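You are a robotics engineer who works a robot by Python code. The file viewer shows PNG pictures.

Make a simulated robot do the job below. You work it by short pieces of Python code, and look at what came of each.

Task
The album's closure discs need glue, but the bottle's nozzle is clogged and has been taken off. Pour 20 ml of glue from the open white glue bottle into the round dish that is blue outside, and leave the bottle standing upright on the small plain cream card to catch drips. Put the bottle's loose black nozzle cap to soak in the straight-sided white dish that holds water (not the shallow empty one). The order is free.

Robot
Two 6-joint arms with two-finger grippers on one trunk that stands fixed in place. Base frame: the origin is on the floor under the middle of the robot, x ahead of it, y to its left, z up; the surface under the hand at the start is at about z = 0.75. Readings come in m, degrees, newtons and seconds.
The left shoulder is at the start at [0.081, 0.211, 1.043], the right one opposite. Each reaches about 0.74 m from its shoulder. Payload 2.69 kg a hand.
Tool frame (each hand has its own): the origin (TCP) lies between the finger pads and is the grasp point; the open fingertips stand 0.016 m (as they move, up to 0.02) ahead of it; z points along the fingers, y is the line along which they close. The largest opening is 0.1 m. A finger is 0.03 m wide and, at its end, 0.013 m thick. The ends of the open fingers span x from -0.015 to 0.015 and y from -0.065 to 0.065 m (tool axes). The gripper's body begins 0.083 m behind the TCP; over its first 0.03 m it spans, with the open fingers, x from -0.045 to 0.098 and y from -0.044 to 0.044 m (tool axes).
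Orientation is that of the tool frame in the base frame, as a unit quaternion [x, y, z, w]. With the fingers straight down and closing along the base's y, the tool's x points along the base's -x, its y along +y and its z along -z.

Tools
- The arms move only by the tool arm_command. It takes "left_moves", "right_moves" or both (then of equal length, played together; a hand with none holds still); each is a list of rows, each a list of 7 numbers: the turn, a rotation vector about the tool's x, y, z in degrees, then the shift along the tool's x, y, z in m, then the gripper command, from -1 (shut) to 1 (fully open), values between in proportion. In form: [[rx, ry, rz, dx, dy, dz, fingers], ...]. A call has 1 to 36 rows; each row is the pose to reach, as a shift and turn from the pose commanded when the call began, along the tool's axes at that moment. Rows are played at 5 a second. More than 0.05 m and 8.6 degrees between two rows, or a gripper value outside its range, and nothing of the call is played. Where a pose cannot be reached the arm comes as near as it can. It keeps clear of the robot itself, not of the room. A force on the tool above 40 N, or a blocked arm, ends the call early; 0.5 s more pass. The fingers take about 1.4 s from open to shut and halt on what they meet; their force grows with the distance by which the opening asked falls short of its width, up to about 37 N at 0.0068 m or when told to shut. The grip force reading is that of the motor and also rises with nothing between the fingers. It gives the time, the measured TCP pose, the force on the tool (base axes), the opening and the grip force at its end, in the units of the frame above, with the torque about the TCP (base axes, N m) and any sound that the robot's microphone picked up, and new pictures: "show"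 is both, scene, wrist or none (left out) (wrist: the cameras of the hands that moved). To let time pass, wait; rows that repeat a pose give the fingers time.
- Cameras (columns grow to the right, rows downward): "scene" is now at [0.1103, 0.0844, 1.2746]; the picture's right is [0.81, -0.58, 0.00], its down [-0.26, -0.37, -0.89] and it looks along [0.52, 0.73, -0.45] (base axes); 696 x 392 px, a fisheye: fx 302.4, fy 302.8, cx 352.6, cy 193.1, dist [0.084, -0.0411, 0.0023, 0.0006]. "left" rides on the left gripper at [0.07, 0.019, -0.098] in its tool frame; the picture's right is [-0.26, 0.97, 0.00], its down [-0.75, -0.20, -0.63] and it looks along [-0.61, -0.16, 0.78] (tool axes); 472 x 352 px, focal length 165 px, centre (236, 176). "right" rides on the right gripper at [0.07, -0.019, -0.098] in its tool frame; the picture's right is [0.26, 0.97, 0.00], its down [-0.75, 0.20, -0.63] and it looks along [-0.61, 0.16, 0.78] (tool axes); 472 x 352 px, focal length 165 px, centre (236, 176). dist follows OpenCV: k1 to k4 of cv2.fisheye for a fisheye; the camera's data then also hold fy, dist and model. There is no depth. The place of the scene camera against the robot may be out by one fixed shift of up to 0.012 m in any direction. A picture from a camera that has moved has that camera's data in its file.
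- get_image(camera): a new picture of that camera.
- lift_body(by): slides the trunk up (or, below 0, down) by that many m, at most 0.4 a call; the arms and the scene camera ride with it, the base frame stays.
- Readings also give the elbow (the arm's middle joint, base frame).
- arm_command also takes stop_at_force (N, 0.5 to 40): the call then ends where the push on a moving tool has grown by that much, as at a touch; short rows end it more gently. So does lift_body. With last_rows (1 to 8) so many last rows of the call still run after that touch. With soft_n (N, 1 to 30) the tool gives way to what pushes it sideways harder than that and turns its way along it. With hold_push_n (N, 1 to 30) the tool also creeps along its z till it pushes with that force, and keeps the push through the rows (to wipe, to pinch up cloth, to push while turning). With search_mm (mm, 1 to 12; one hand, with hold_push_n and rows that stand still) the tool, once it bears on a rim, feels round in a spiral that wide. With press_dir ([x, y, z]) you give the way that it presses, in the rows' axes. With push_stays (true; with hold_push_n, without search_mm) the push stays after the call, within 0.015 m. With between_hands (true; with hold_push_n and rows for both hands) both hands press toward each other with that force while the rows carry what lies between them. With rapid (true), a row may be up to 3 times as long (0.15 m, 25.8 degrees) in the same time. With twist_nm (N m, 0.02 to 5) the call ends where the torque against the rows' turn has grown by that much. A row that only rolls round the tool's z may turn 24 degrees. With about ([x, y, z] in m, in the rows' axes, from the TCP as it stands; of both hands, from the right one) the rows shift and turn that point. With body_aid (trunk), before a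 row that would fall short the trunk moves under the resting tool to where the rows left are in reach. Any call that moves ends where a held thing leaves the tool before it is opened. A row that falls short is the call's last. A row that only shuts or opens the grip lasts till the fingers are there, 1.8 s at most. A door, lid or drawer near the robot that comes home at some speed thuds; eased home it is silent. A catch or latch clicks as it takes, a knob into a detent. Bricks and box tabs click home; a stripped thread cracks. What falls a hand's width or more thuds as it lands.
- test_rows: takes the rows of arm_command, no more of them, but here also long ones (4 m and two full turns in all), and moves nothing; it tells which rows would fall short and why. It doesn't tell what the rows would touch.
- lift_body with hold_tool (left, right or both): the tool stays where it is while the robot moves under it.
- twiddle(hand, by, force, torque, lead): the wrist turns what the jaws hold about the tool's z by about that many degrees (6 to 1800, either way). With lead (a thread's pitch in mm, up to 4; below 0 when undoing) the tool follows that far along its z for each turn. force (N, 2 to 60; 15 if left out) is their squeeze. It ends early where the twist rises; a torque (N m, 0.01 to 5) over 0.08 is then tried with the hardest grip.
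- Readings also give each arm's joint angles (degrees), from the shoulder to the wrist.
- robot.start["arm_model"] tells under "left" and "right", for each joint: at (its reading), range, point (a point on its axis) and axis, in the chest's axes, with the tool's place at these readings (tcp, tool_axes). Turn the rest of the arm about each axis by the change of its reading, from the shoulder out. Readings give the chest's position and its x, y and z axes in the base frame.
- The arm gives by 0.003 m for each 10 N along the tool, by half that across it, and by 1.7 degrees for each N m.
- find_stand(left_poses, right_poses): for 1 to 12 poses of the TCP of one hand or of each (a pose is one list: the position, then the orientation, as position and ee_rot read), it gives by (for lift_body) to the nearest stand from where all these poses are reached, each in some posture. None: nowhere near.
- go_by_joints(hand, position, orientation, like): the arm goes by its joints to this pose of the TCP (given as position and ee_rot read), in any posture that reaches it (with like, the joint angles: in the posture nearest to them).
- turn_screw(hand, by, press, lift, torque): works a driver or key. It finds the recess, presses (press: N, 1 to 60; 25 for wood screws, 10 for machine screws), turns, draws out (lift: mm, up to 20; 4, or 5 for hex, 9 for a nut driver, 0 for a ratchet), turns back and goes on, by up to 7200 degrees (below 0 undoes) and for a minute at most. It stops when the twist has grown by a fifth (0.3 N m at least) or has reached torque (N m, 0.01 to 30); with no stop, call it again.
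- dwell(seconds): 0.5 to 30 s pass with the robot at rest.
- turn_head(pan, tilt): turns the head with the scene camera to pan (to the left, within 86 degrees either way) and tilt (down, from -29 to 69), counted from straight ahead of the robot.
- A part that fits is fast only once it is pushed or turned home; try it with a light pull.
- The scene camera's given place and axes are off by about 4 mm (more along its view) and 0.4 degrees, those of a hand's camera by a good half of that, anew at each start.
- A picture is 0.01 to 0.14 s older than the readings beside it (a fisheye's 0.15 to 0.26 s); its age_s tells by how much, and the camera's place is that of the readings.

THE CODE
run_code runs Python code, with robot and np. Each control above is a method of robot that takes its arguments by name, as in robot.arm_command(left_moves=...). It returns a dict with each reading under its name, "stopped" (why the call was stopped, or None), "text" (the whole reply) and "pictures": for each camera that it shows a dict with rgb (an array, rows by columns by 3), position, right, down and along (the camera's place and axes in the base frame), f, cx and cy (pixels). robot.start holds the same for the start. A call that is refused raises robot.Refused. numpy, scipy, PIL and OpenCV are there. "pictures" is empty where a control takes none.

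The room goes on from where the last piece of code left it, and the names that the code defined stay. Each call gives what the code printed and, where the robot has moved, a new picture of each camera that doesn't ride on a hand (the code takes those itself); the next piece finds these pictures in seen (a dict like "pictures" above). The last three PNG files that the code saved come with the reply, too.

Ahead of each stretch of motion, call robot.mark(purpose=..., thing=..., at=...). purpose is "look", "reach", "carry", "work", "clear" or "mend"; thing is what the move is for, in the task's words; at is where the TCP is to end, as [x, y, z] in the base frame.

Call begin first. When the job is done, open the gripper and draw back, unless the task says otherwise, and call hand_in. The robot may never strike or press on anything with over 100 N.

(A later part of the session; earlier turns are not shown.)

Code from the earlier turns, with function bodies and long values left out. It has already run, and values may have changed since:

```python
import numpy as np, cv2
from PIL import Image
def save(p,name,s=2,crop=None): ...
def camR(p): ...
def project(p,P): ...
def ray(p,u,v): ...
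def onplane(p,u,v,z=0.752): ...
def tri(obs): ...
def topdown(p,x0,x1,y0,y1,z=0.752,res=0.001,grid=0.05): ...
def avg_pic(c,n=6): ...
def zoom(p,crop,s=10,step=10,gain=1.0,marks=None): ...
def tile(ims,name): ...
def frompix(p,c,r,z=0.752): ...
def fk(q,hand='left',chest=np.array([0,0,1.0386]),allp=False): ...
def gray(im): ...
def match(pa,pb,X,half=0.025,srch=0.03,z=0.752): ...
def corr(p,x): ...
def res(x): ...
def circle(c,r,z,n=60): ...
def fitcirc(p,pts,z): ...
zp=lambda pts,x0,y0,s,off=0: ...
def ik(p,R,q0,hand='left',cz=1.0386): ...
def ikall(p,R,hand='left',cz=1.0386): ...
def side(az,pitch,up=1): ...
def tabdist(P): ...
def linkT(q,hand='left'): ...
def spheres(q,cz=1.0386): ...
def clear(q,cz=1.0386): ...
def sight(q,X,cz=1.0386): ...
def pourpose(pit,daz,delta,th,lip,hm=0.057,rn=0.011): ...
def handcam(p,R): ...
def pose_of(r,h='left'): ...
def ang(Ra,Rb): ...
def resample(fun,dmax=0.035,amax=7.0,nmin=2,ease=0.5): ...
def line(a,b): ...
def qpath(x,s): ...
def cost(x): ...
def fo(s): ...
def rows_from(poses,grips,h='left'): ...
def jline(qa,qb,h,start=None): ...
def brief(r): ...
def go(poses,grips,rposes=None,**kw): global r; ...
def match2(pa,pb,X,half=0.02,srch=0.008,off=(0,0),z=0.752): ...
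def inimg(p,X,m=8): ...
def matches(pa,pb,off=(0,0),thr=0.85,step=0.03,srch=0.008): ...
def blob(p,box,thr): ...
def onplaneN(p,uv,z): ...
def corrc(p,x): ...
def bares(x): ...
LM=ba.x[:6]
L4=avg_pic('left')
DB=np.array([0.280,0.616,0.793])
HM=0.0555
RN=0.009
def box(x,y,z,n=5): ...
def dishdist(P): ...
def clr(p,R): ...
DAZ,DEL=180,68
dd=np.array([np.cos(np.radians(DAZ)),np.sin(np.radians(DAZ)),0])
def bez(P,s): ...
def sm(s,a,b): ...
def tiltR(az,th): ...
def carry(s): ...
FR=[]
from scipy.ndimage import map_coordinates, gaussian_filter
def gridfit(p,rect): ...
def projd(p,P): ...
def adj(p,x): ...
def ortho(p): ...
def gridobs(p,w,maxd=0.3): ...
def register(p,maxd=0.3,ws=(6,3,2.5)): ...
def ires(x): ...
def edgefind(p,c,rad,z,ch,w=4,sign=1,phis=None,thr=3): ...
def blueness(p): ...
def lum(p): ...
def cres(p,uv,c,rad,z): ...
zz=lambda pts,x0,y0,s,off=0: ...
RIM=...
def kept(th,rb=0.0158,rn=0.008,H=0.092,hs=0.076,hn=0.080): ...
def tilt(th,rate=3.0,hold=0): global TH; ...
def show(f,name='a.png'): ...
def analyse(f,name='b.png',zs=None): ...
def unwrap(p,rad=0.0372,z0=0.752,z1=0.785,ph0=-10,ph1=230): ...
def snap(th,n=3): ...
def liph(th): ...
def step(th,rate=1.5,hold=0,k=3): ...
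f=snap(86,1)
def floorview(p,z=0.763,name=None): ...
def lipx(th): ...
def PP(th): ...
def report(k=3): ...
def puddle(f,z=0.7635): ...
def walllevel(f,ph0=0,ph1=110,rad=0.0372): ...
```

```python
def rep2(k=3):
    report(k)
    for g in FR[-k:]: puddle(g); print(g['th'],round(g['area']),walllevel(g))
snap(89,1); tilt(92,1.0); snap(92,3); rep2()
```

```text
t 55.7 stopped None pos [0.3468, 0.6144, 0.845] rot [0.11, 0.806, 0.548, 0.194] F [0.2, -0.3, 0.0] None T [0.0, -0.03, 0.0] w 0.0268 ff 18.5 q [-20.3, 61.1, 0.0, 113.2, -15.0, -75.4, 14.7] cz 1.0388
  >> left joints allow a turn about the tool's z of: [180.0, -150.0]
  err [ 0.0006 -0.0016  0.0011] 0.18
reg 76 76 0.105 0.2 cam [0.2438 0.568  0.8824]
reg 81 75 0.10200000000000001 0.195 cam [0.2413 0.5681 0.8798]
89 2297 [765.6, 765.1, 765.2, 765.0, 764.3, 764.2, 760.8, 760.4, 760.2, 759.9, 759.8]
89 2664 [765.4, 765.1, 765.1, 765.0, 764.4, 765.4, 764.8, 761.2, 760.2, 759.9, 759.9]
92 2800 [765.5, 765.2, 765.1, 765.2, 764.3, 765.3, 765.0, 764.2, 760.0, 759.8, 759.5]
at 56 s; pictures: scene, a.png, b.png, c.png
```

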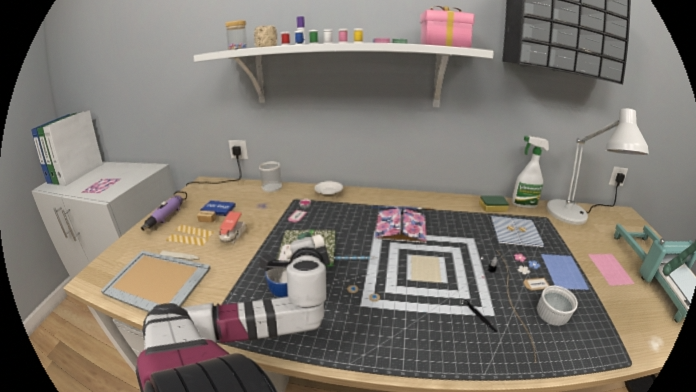

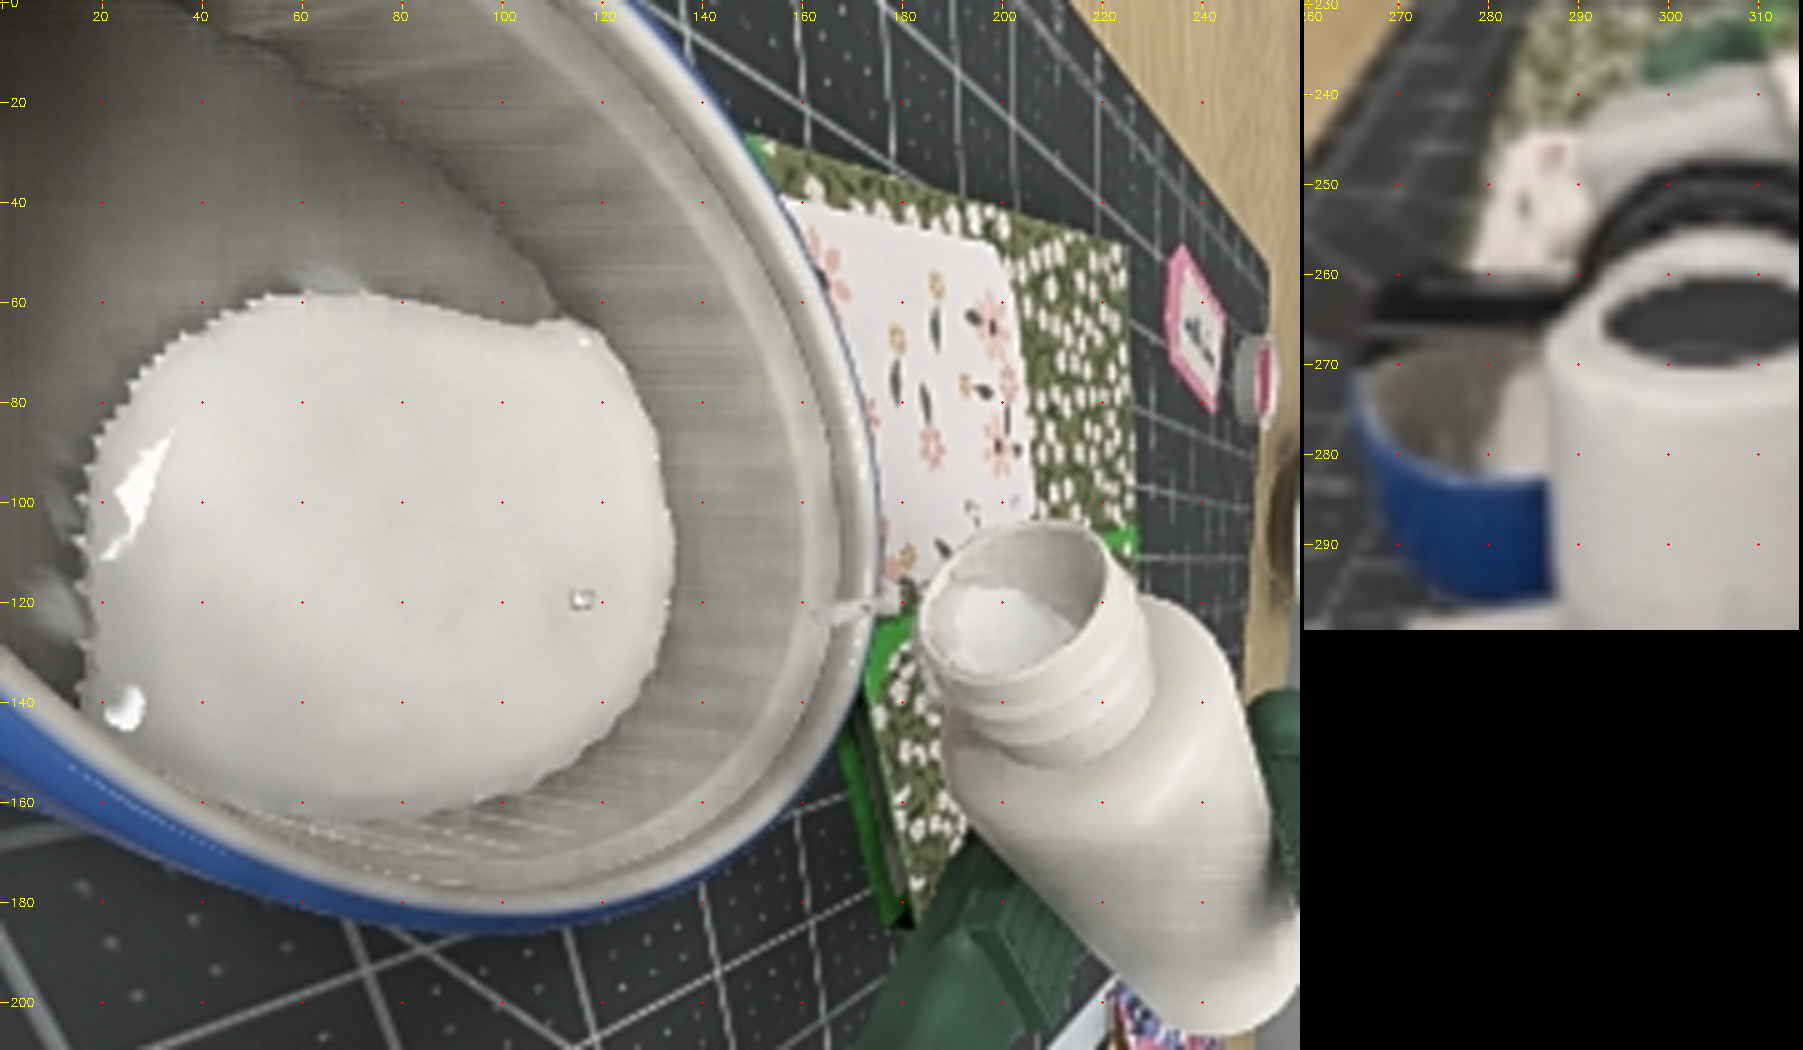

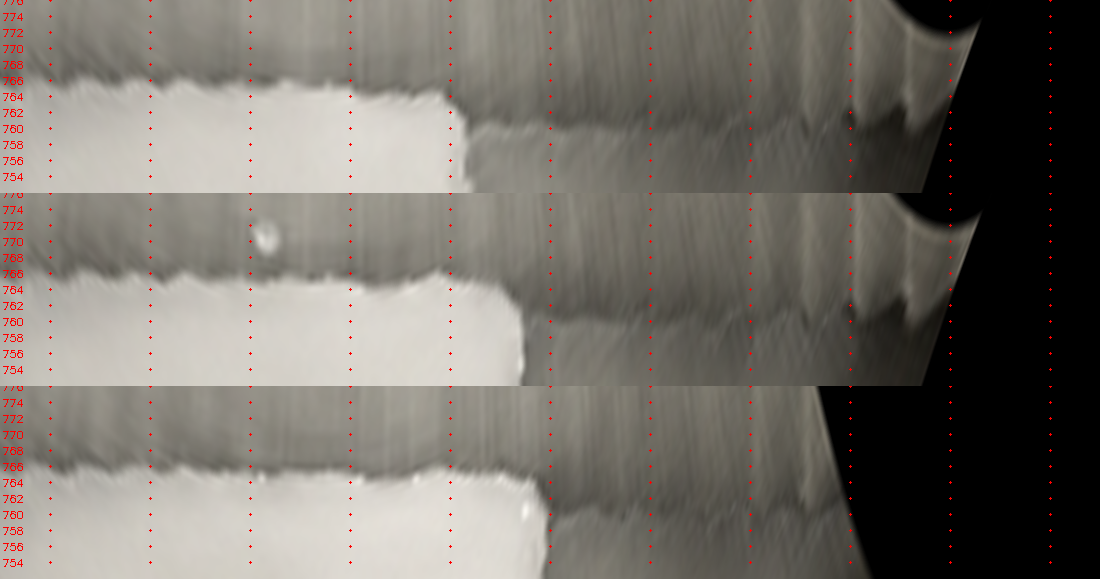

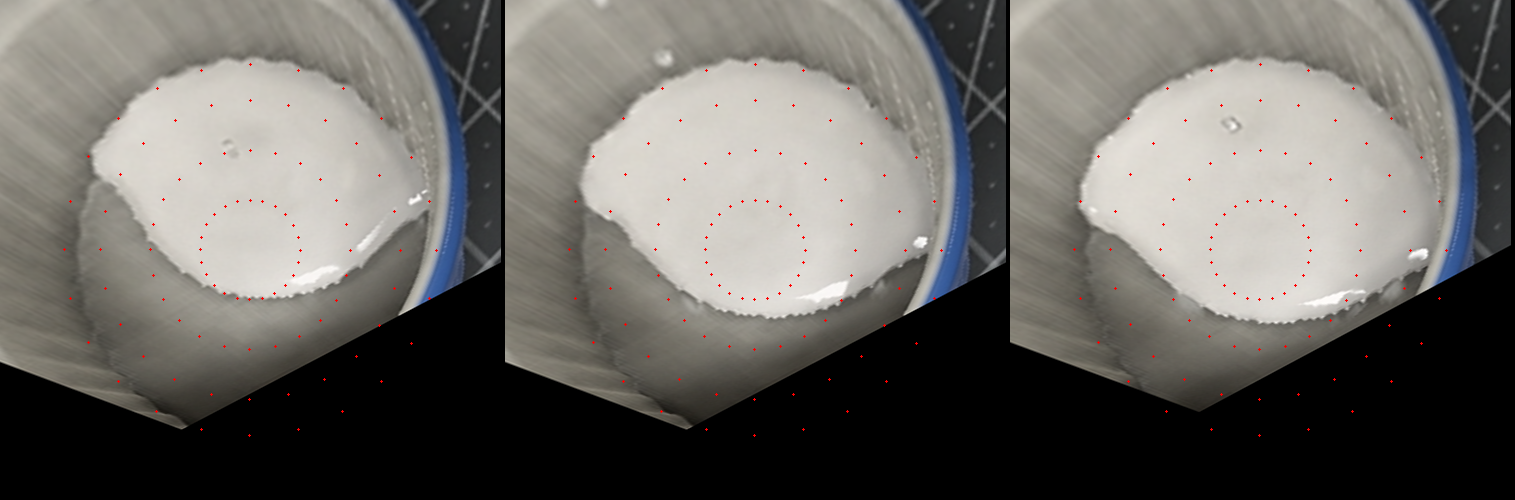

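```python
snap(92,1); rep2()
# level of the glue in the bottle's neck, as a second measure
def kept2(th,head,rb=0.0155,rn=0.008,H=0.092,hs=0.076,hn=0.080):
    z=np.arange(0.0001,H,0.0002); rr=np.interp(z,[0,hs,hn,H],[rb,rb,rn,rn]); t=np.radians(th)
    x=np.clip((rn-head-(H-z)/np.tan(t))/rr,-1,1); return float((rr**2*(np.arccos(x)-x*np.sqrt(1-x*x))).sum()*0.0002*1e6)
P4=register(corrc(L4,LM),0.3); up_c=camR(P4).T@np.array([0,0,1.])
for g in FR[-12:]:
    if 'P' in g: print(g['th'],'true tilt',round(float(np.degrees(np.arccos((camR(g['P'])@up_c)[2]))),2),round(g.get('area',0)))
for rb in (0.0145,0.0158): print({th:round(kept2(th,0.002,rb),1) for th in (82.5,86,89,92,93,94,95,96)})
```

```text
reg 83 76 0.099 0.19 cam [0.2412 0.5681 0.8795]
89 2664 [765.4, 765.1, 765.1, 765.0, 764.4, 765.4, 764.8, 761.2, 760.2, 759.9, 759.9]
92 2800 [765.5, 765.2, 765.1, 765.2, 764.3, 765.3, 765.0, 764.2, 760.0, 759.8, 759.5]
92 3054 [766.3, 765.8, 765.7, 765.4, 764.3, 765.3, 765.2, 765.5, 764.5, 760.9, 759.7]
79.5 true tilt 79.11 0
79.5 true tilt 79.46 0
82.5 true tilt 82.23 0
82.5 true tilt 82.21 0
86 true tilt 85.76 365
86 true tilt 85.79 1051
86 true tilt 85.79 1458
89 true tilt 88.66 1659
89 true tilt 88.63 2297
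89 true tilt 88.63 2664
92 true tilt 91.66 2800
92 true tilt 91.79 3054
{82.5: 28.2, 86: 20.9, 89: 14.7, 92: 9.1, 93: 7.4, 94: 5.8, 95: 4.5, 96: 3.4}
{82.5: 33.2, 86: 25.2, 89: 18.5, 92: 12.2, 93: 10.3, 94: 8.5, 95: 6.8, 96: 5.4}
at 59 s; pictures: a.png, b.png, c.png
```

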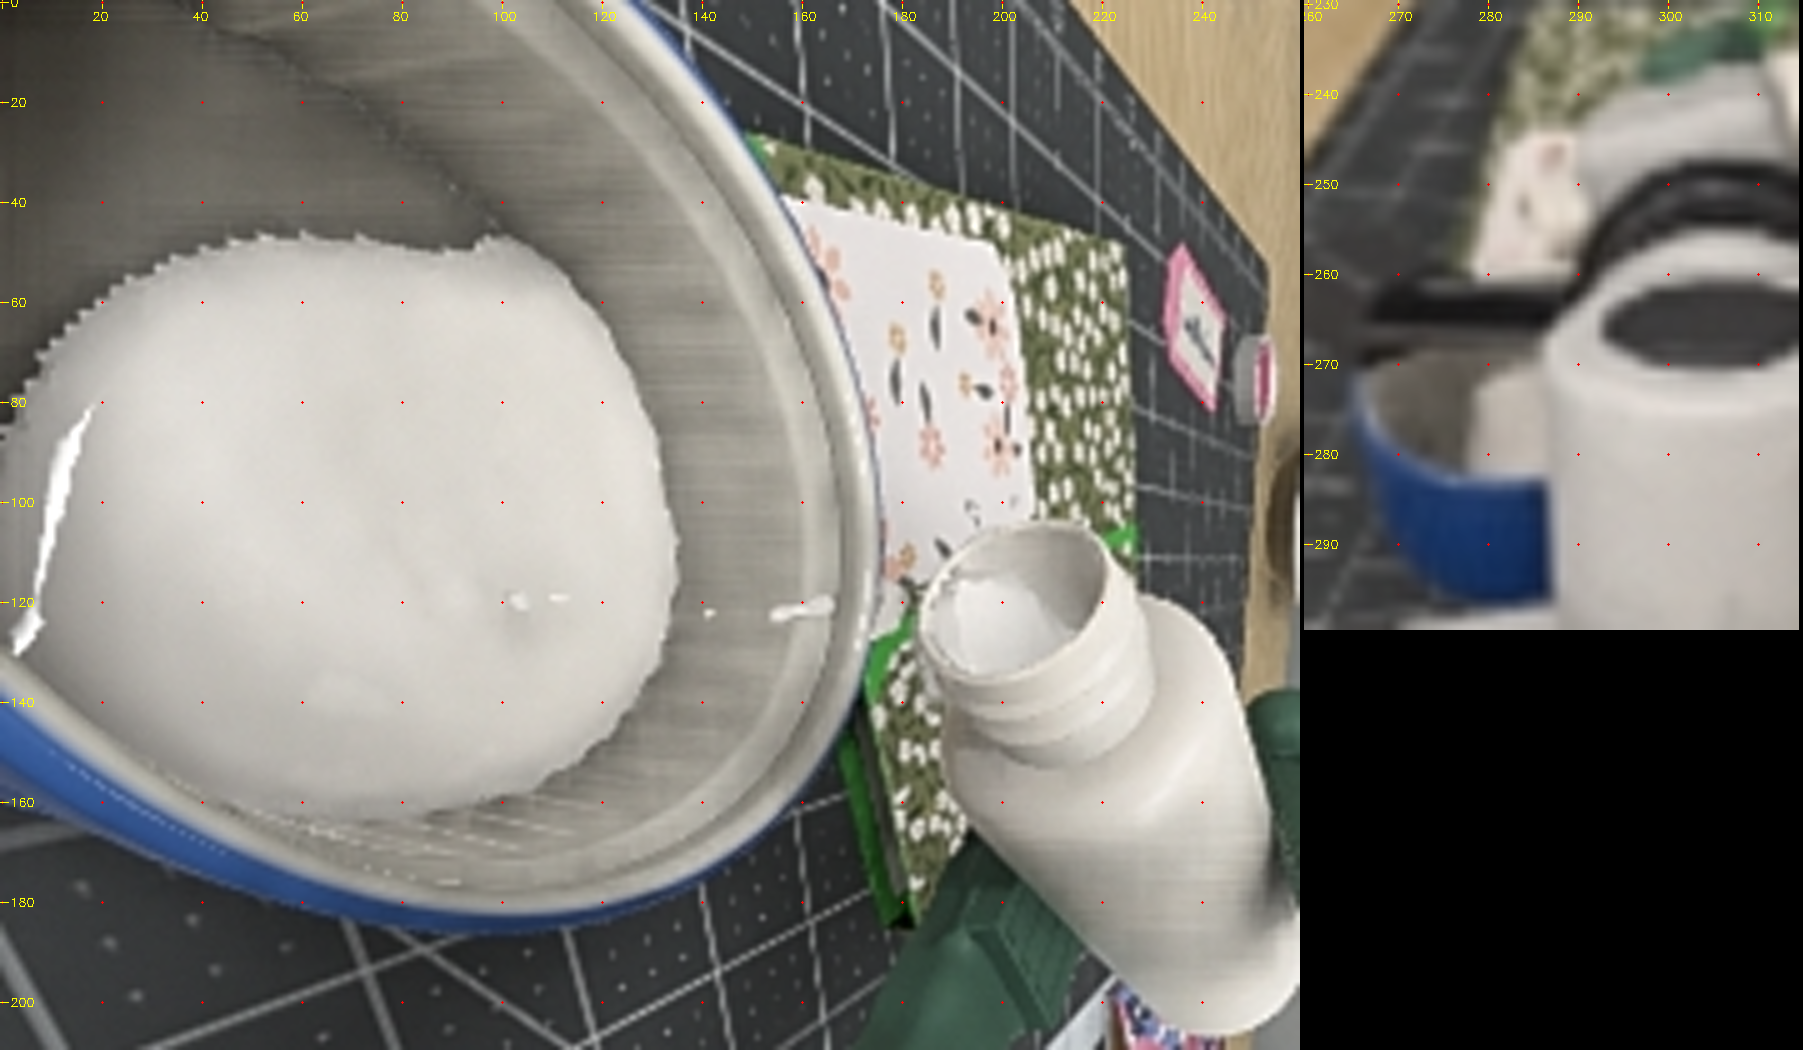

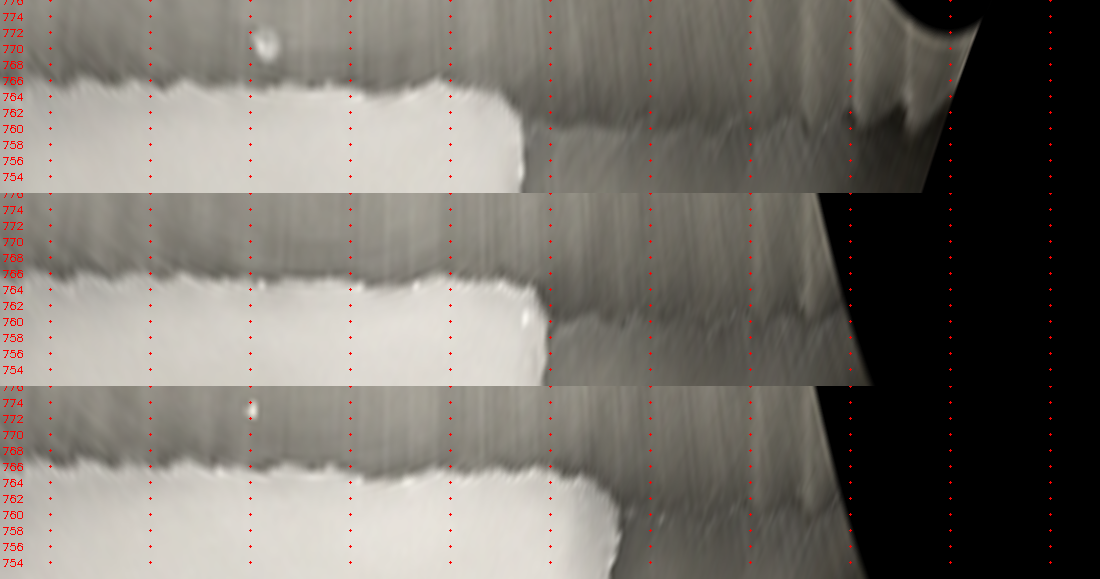

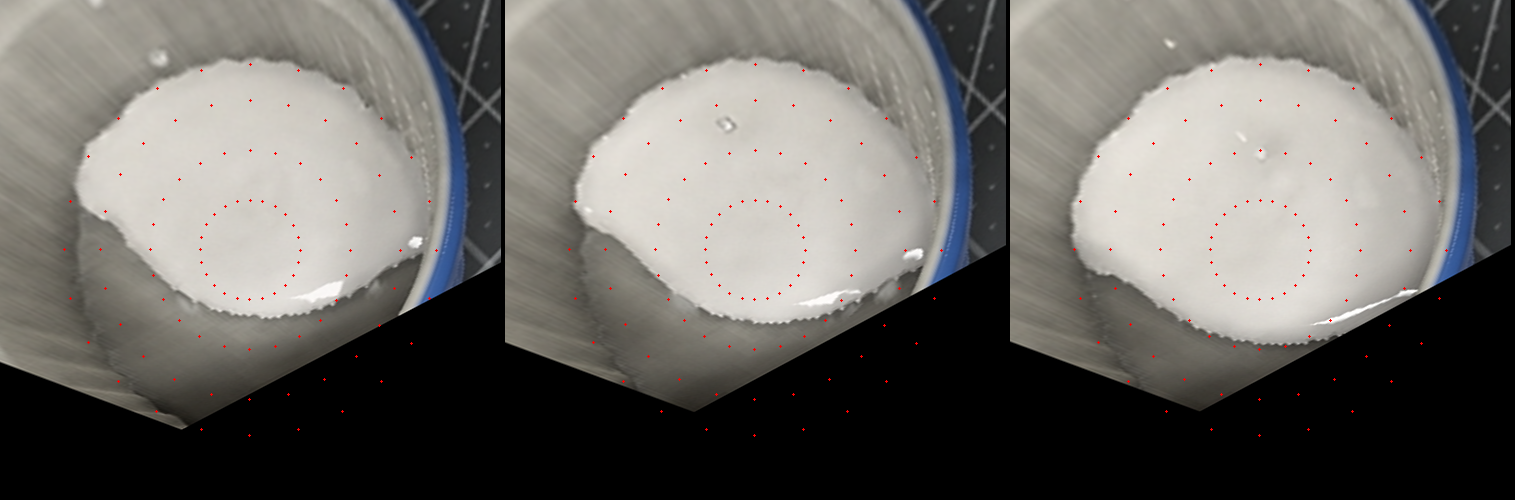

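```python
snap(92,1); rep2()
```

```text
reg 84 74 0.099 0.2 cam [0.2411 0.5681 0.8795]
92 2800 [765.5, 765.2, 765.1, 765.2, 764.3, 765.3, 765.0, 764.2, 760.0, 759.8, 759.5]
92 3054 [766.3, 765.8, 765.7, 765.4, 764.3, 765.3, 765.2, 765.5, 764.5, 760.9, 759.7]
92 3009 [765.8, 765.9, 766.0, 765.5, 764.3, 765.2, 765.2, 765.6, 765.3, 764.8, 763.6]
at 62 s; pictures: a.png, b.png, c.png
```

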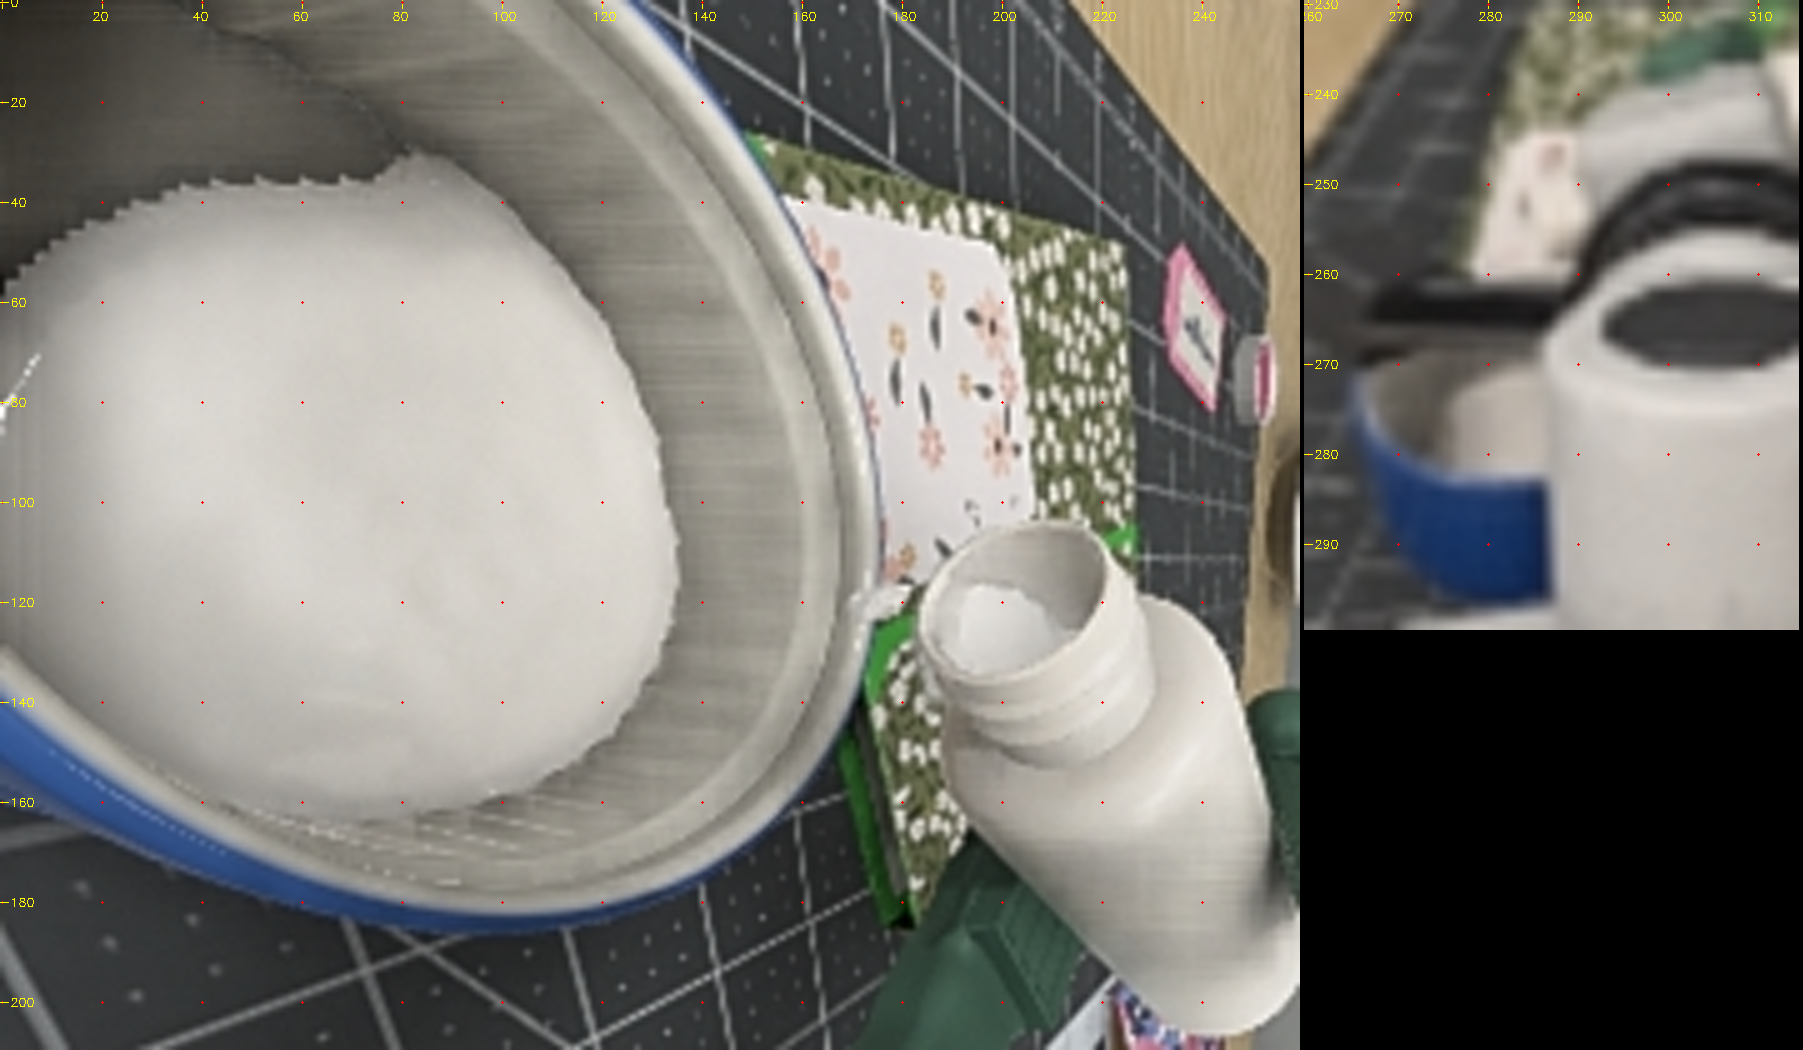

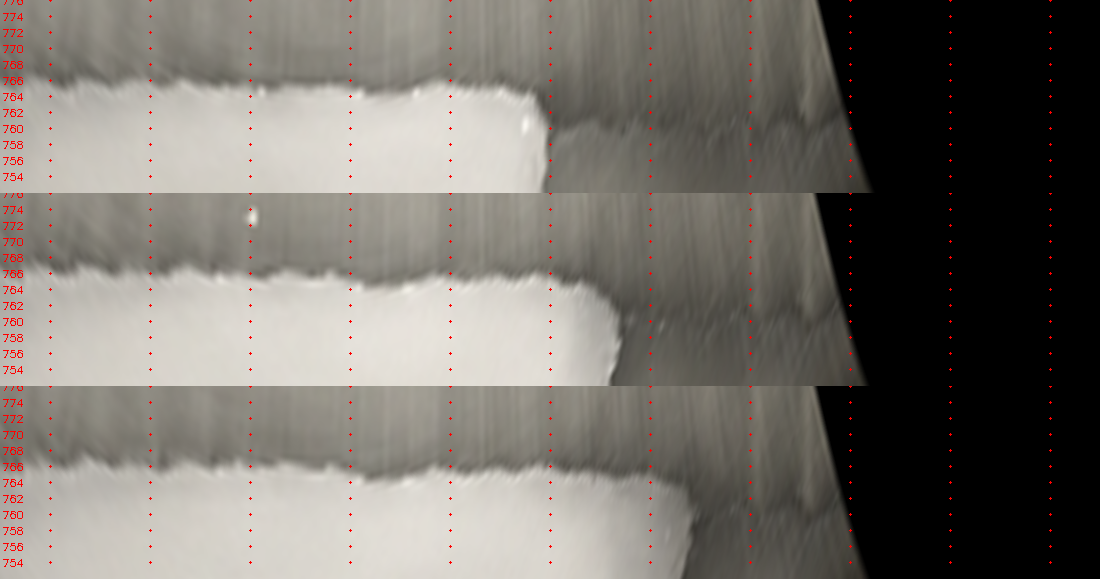

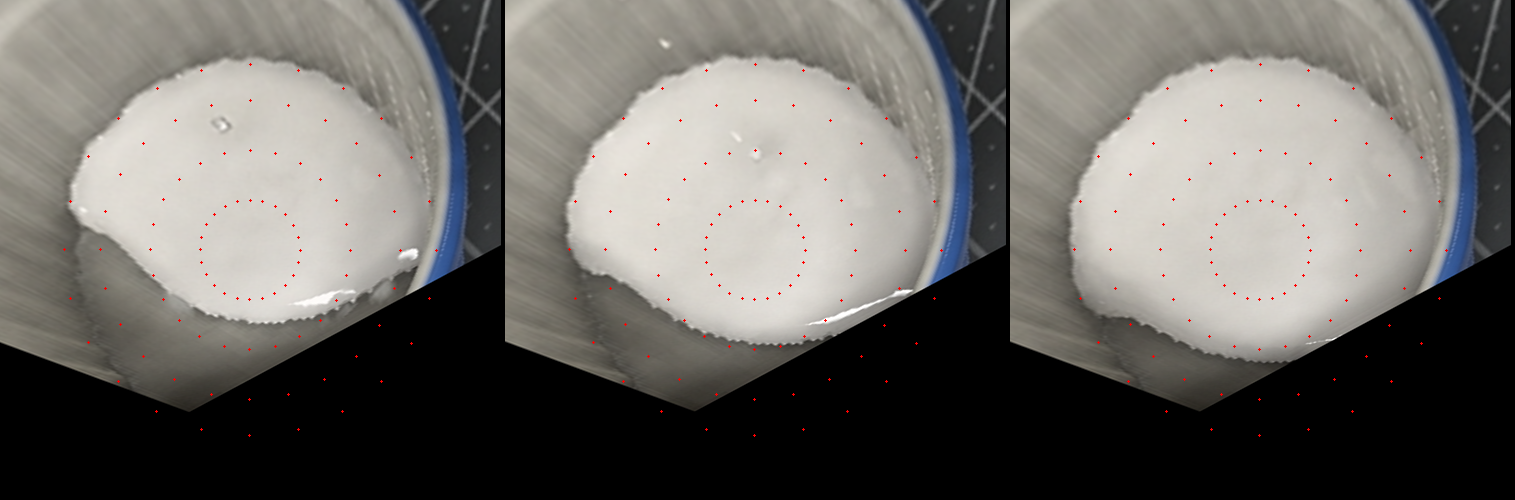

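```python
snap(92,1); r=robot.dwell(seconds=2.5); brief(r); snap(92,1); rep2()
```

```text
t 67.1 stopped None pos [0.3468, 0.6143, 0.8449] rot [0.111, 0.806, 0.548, 0.195] F [-1.1, -1.0, -0.4] [0.11, 0.1, -0.52] T [0.0, -0.01, 0.0] w 0.0268 ff 18.0 q [-20.3, 61.0, 0.0, 113.2, -15.1, -75.4, 14.7] cz 1.0388
reg 85 76 0.099 0.195 cam [0.2412 0.5681 0.8795]
reg 82 76 0.10200000000000001 0.195 cam [0.2412 0.5681 0.8795]
92 3009 [765.8, 765.9, 766.0, 765.5, 764.3, 765.2, 765.2, 765.6, 765.3, 764.8, 763.6]
92 3124 [765.8, 765.7, 765.4, 765.3, 764.3, 765.3, 765.3, 765.2, 765.0, 765.2, 765.6]
92 3164 [765.9, 765.7, 765.5, 765.3, 764.3, 765.3, 765.2, 765.7, 765.7, 765.8, 765.8]
at 67 s; pictures: scene, a.png, b.png, c.png
```

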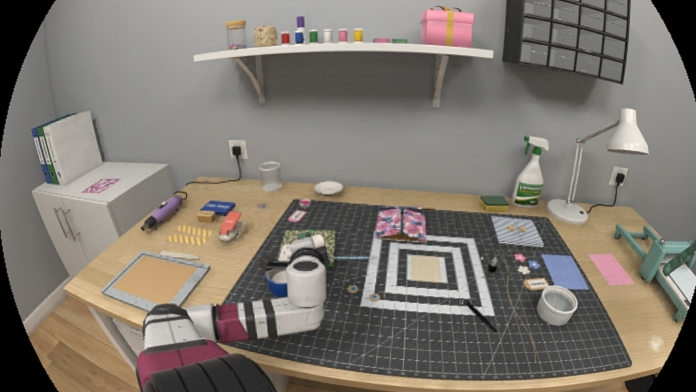

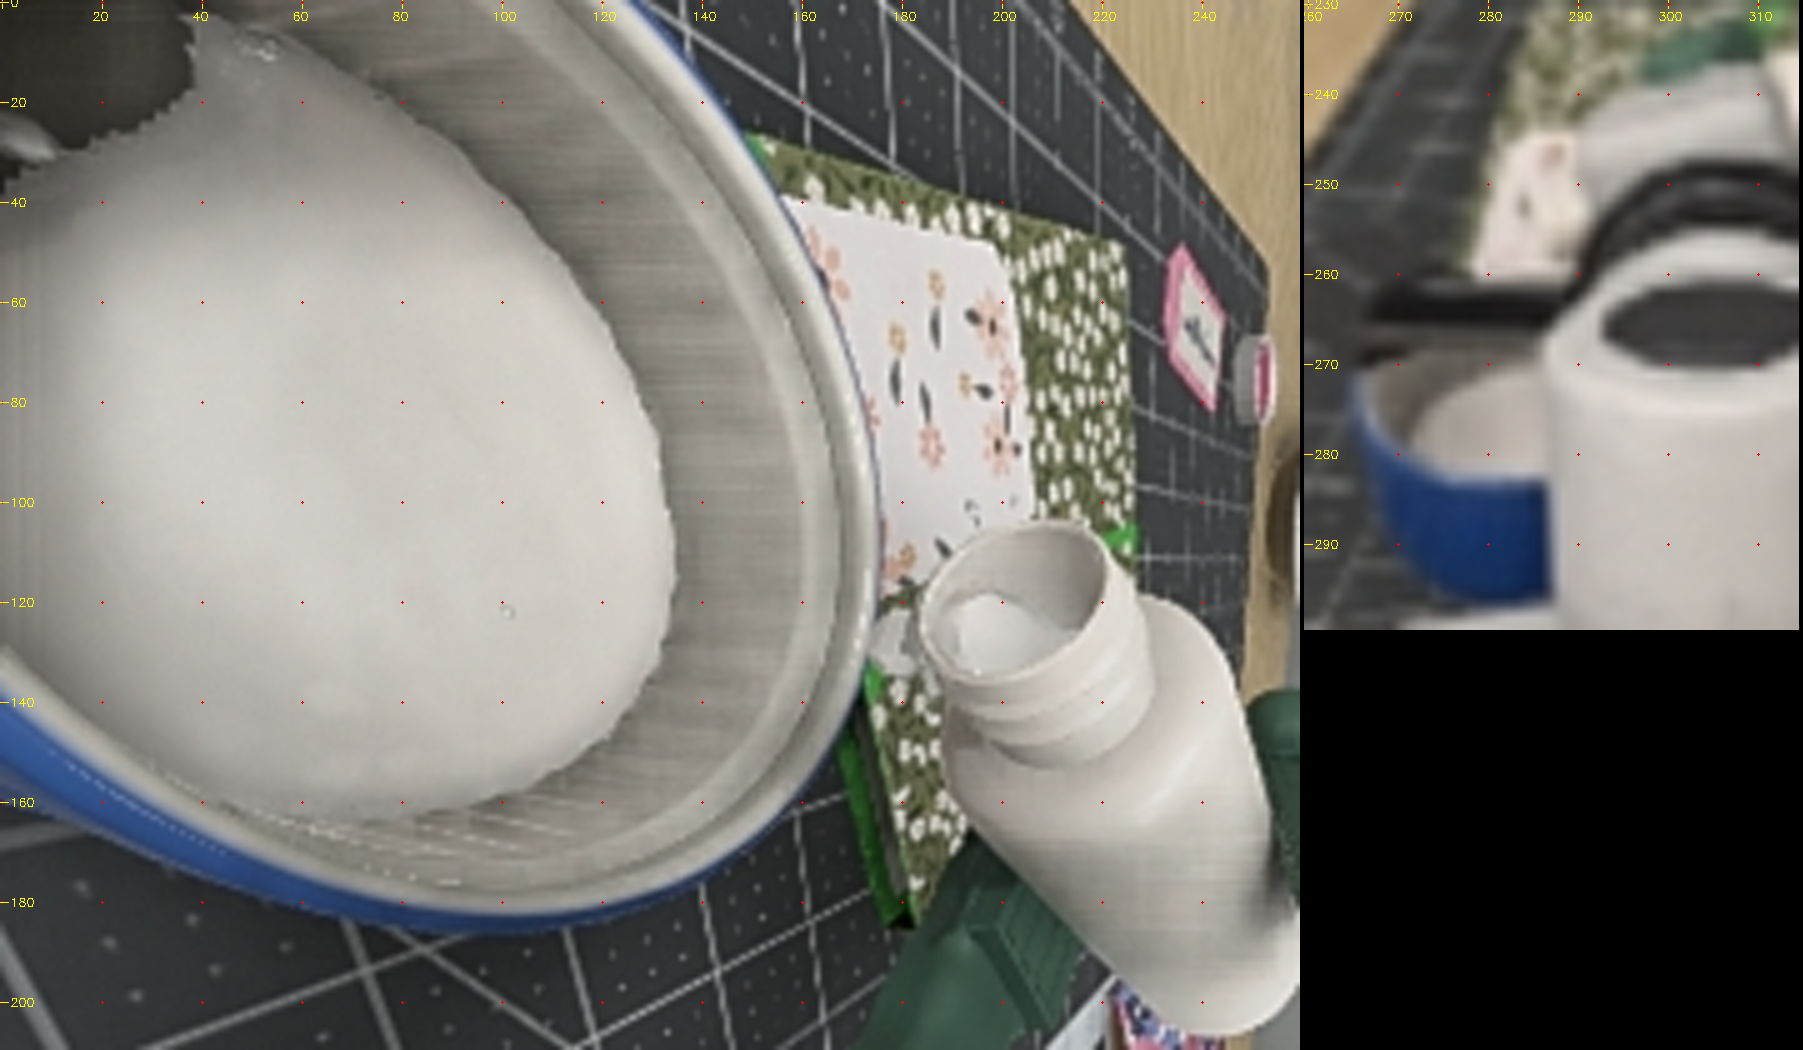

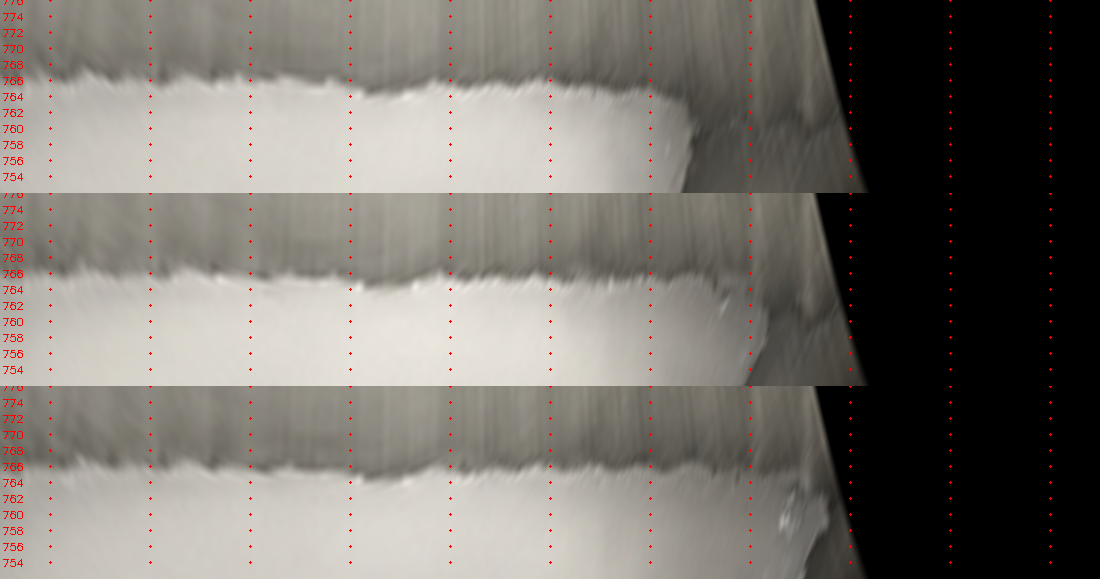

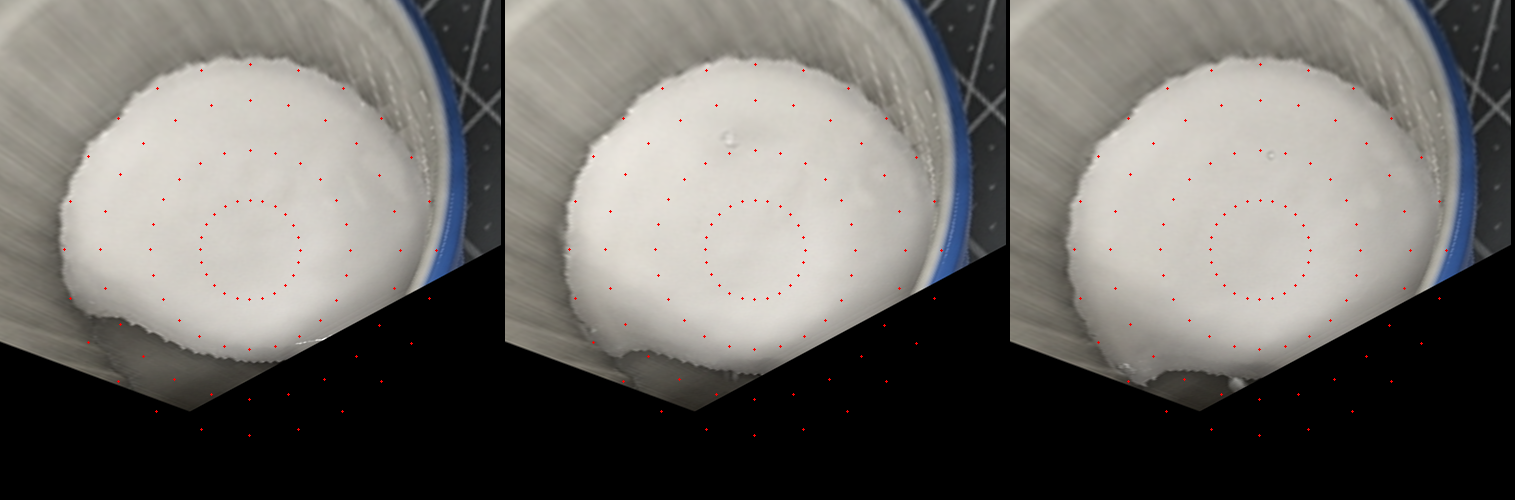

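```python
snap(92,1); r=robot.dwell(seconds=4.0); brief(r); snap(92,1)
tilt(66,5.5); snap(66,3); rep2()
```

```text
t 74.1 stopped None pos [0.3468, 0.6143, 0.8449] rot [0.111, 0.806, 0.548, 0.195] F [0.8, 0.0, 0.2] [0.01, 0.21, -0.27] T [-0.02, 0.02, 0.01] w 0.0268 ff 18.2 q [-20.3, 61.0, 0.0, 113.2, -15.1, -75.4, 14.7] cz 1.0388
t 75.5 stopped None pos [0.3505, 0.6141, 0.8313] rot [0.234, 0.828, 0.509, 0.009] F [0.3, -0.5, 0.0] None T [0.05, -0.02, 0.01] w 0.0268 ff 18.4 q [-9.0, 57.7, 0.0, 111.5, -4.1, -90.4, -18.1] cz 1.0388
  >> left joints allow a turn about the tool's z of: [150.0, -190.0]
  err [ 0.0021 -0.0019  0.0007] 0.33
reg 84 76 0.099 0.2 cam [0.2411 0.5681 0.8795]
reg 84 76 0.099 0.2 cam [0.2411 0.5681 0.8795]
reg 129 113 0.093 0.3 cam [0.2713 0.5686 0.9101]
92 3140 [765.5, 765.4, 765.4, 765.3, 764.2, 765.4, 765.5, 765.8, 765.7, 765.5, 765.7]
92 3090 [765.2, 765.1, 765.3, 765.2, 764.2, 765.1, 765.4, 765.6, 765.7, 765.7, 765.8]
66 3266 [765.9, 765.5, 765.2, 765.3, 764.4, 765.4, 765.7, 765.9, 765.8, 765.8, 765.8]
at 76 s; pictures: scene, a.png, b.png, c.png
```

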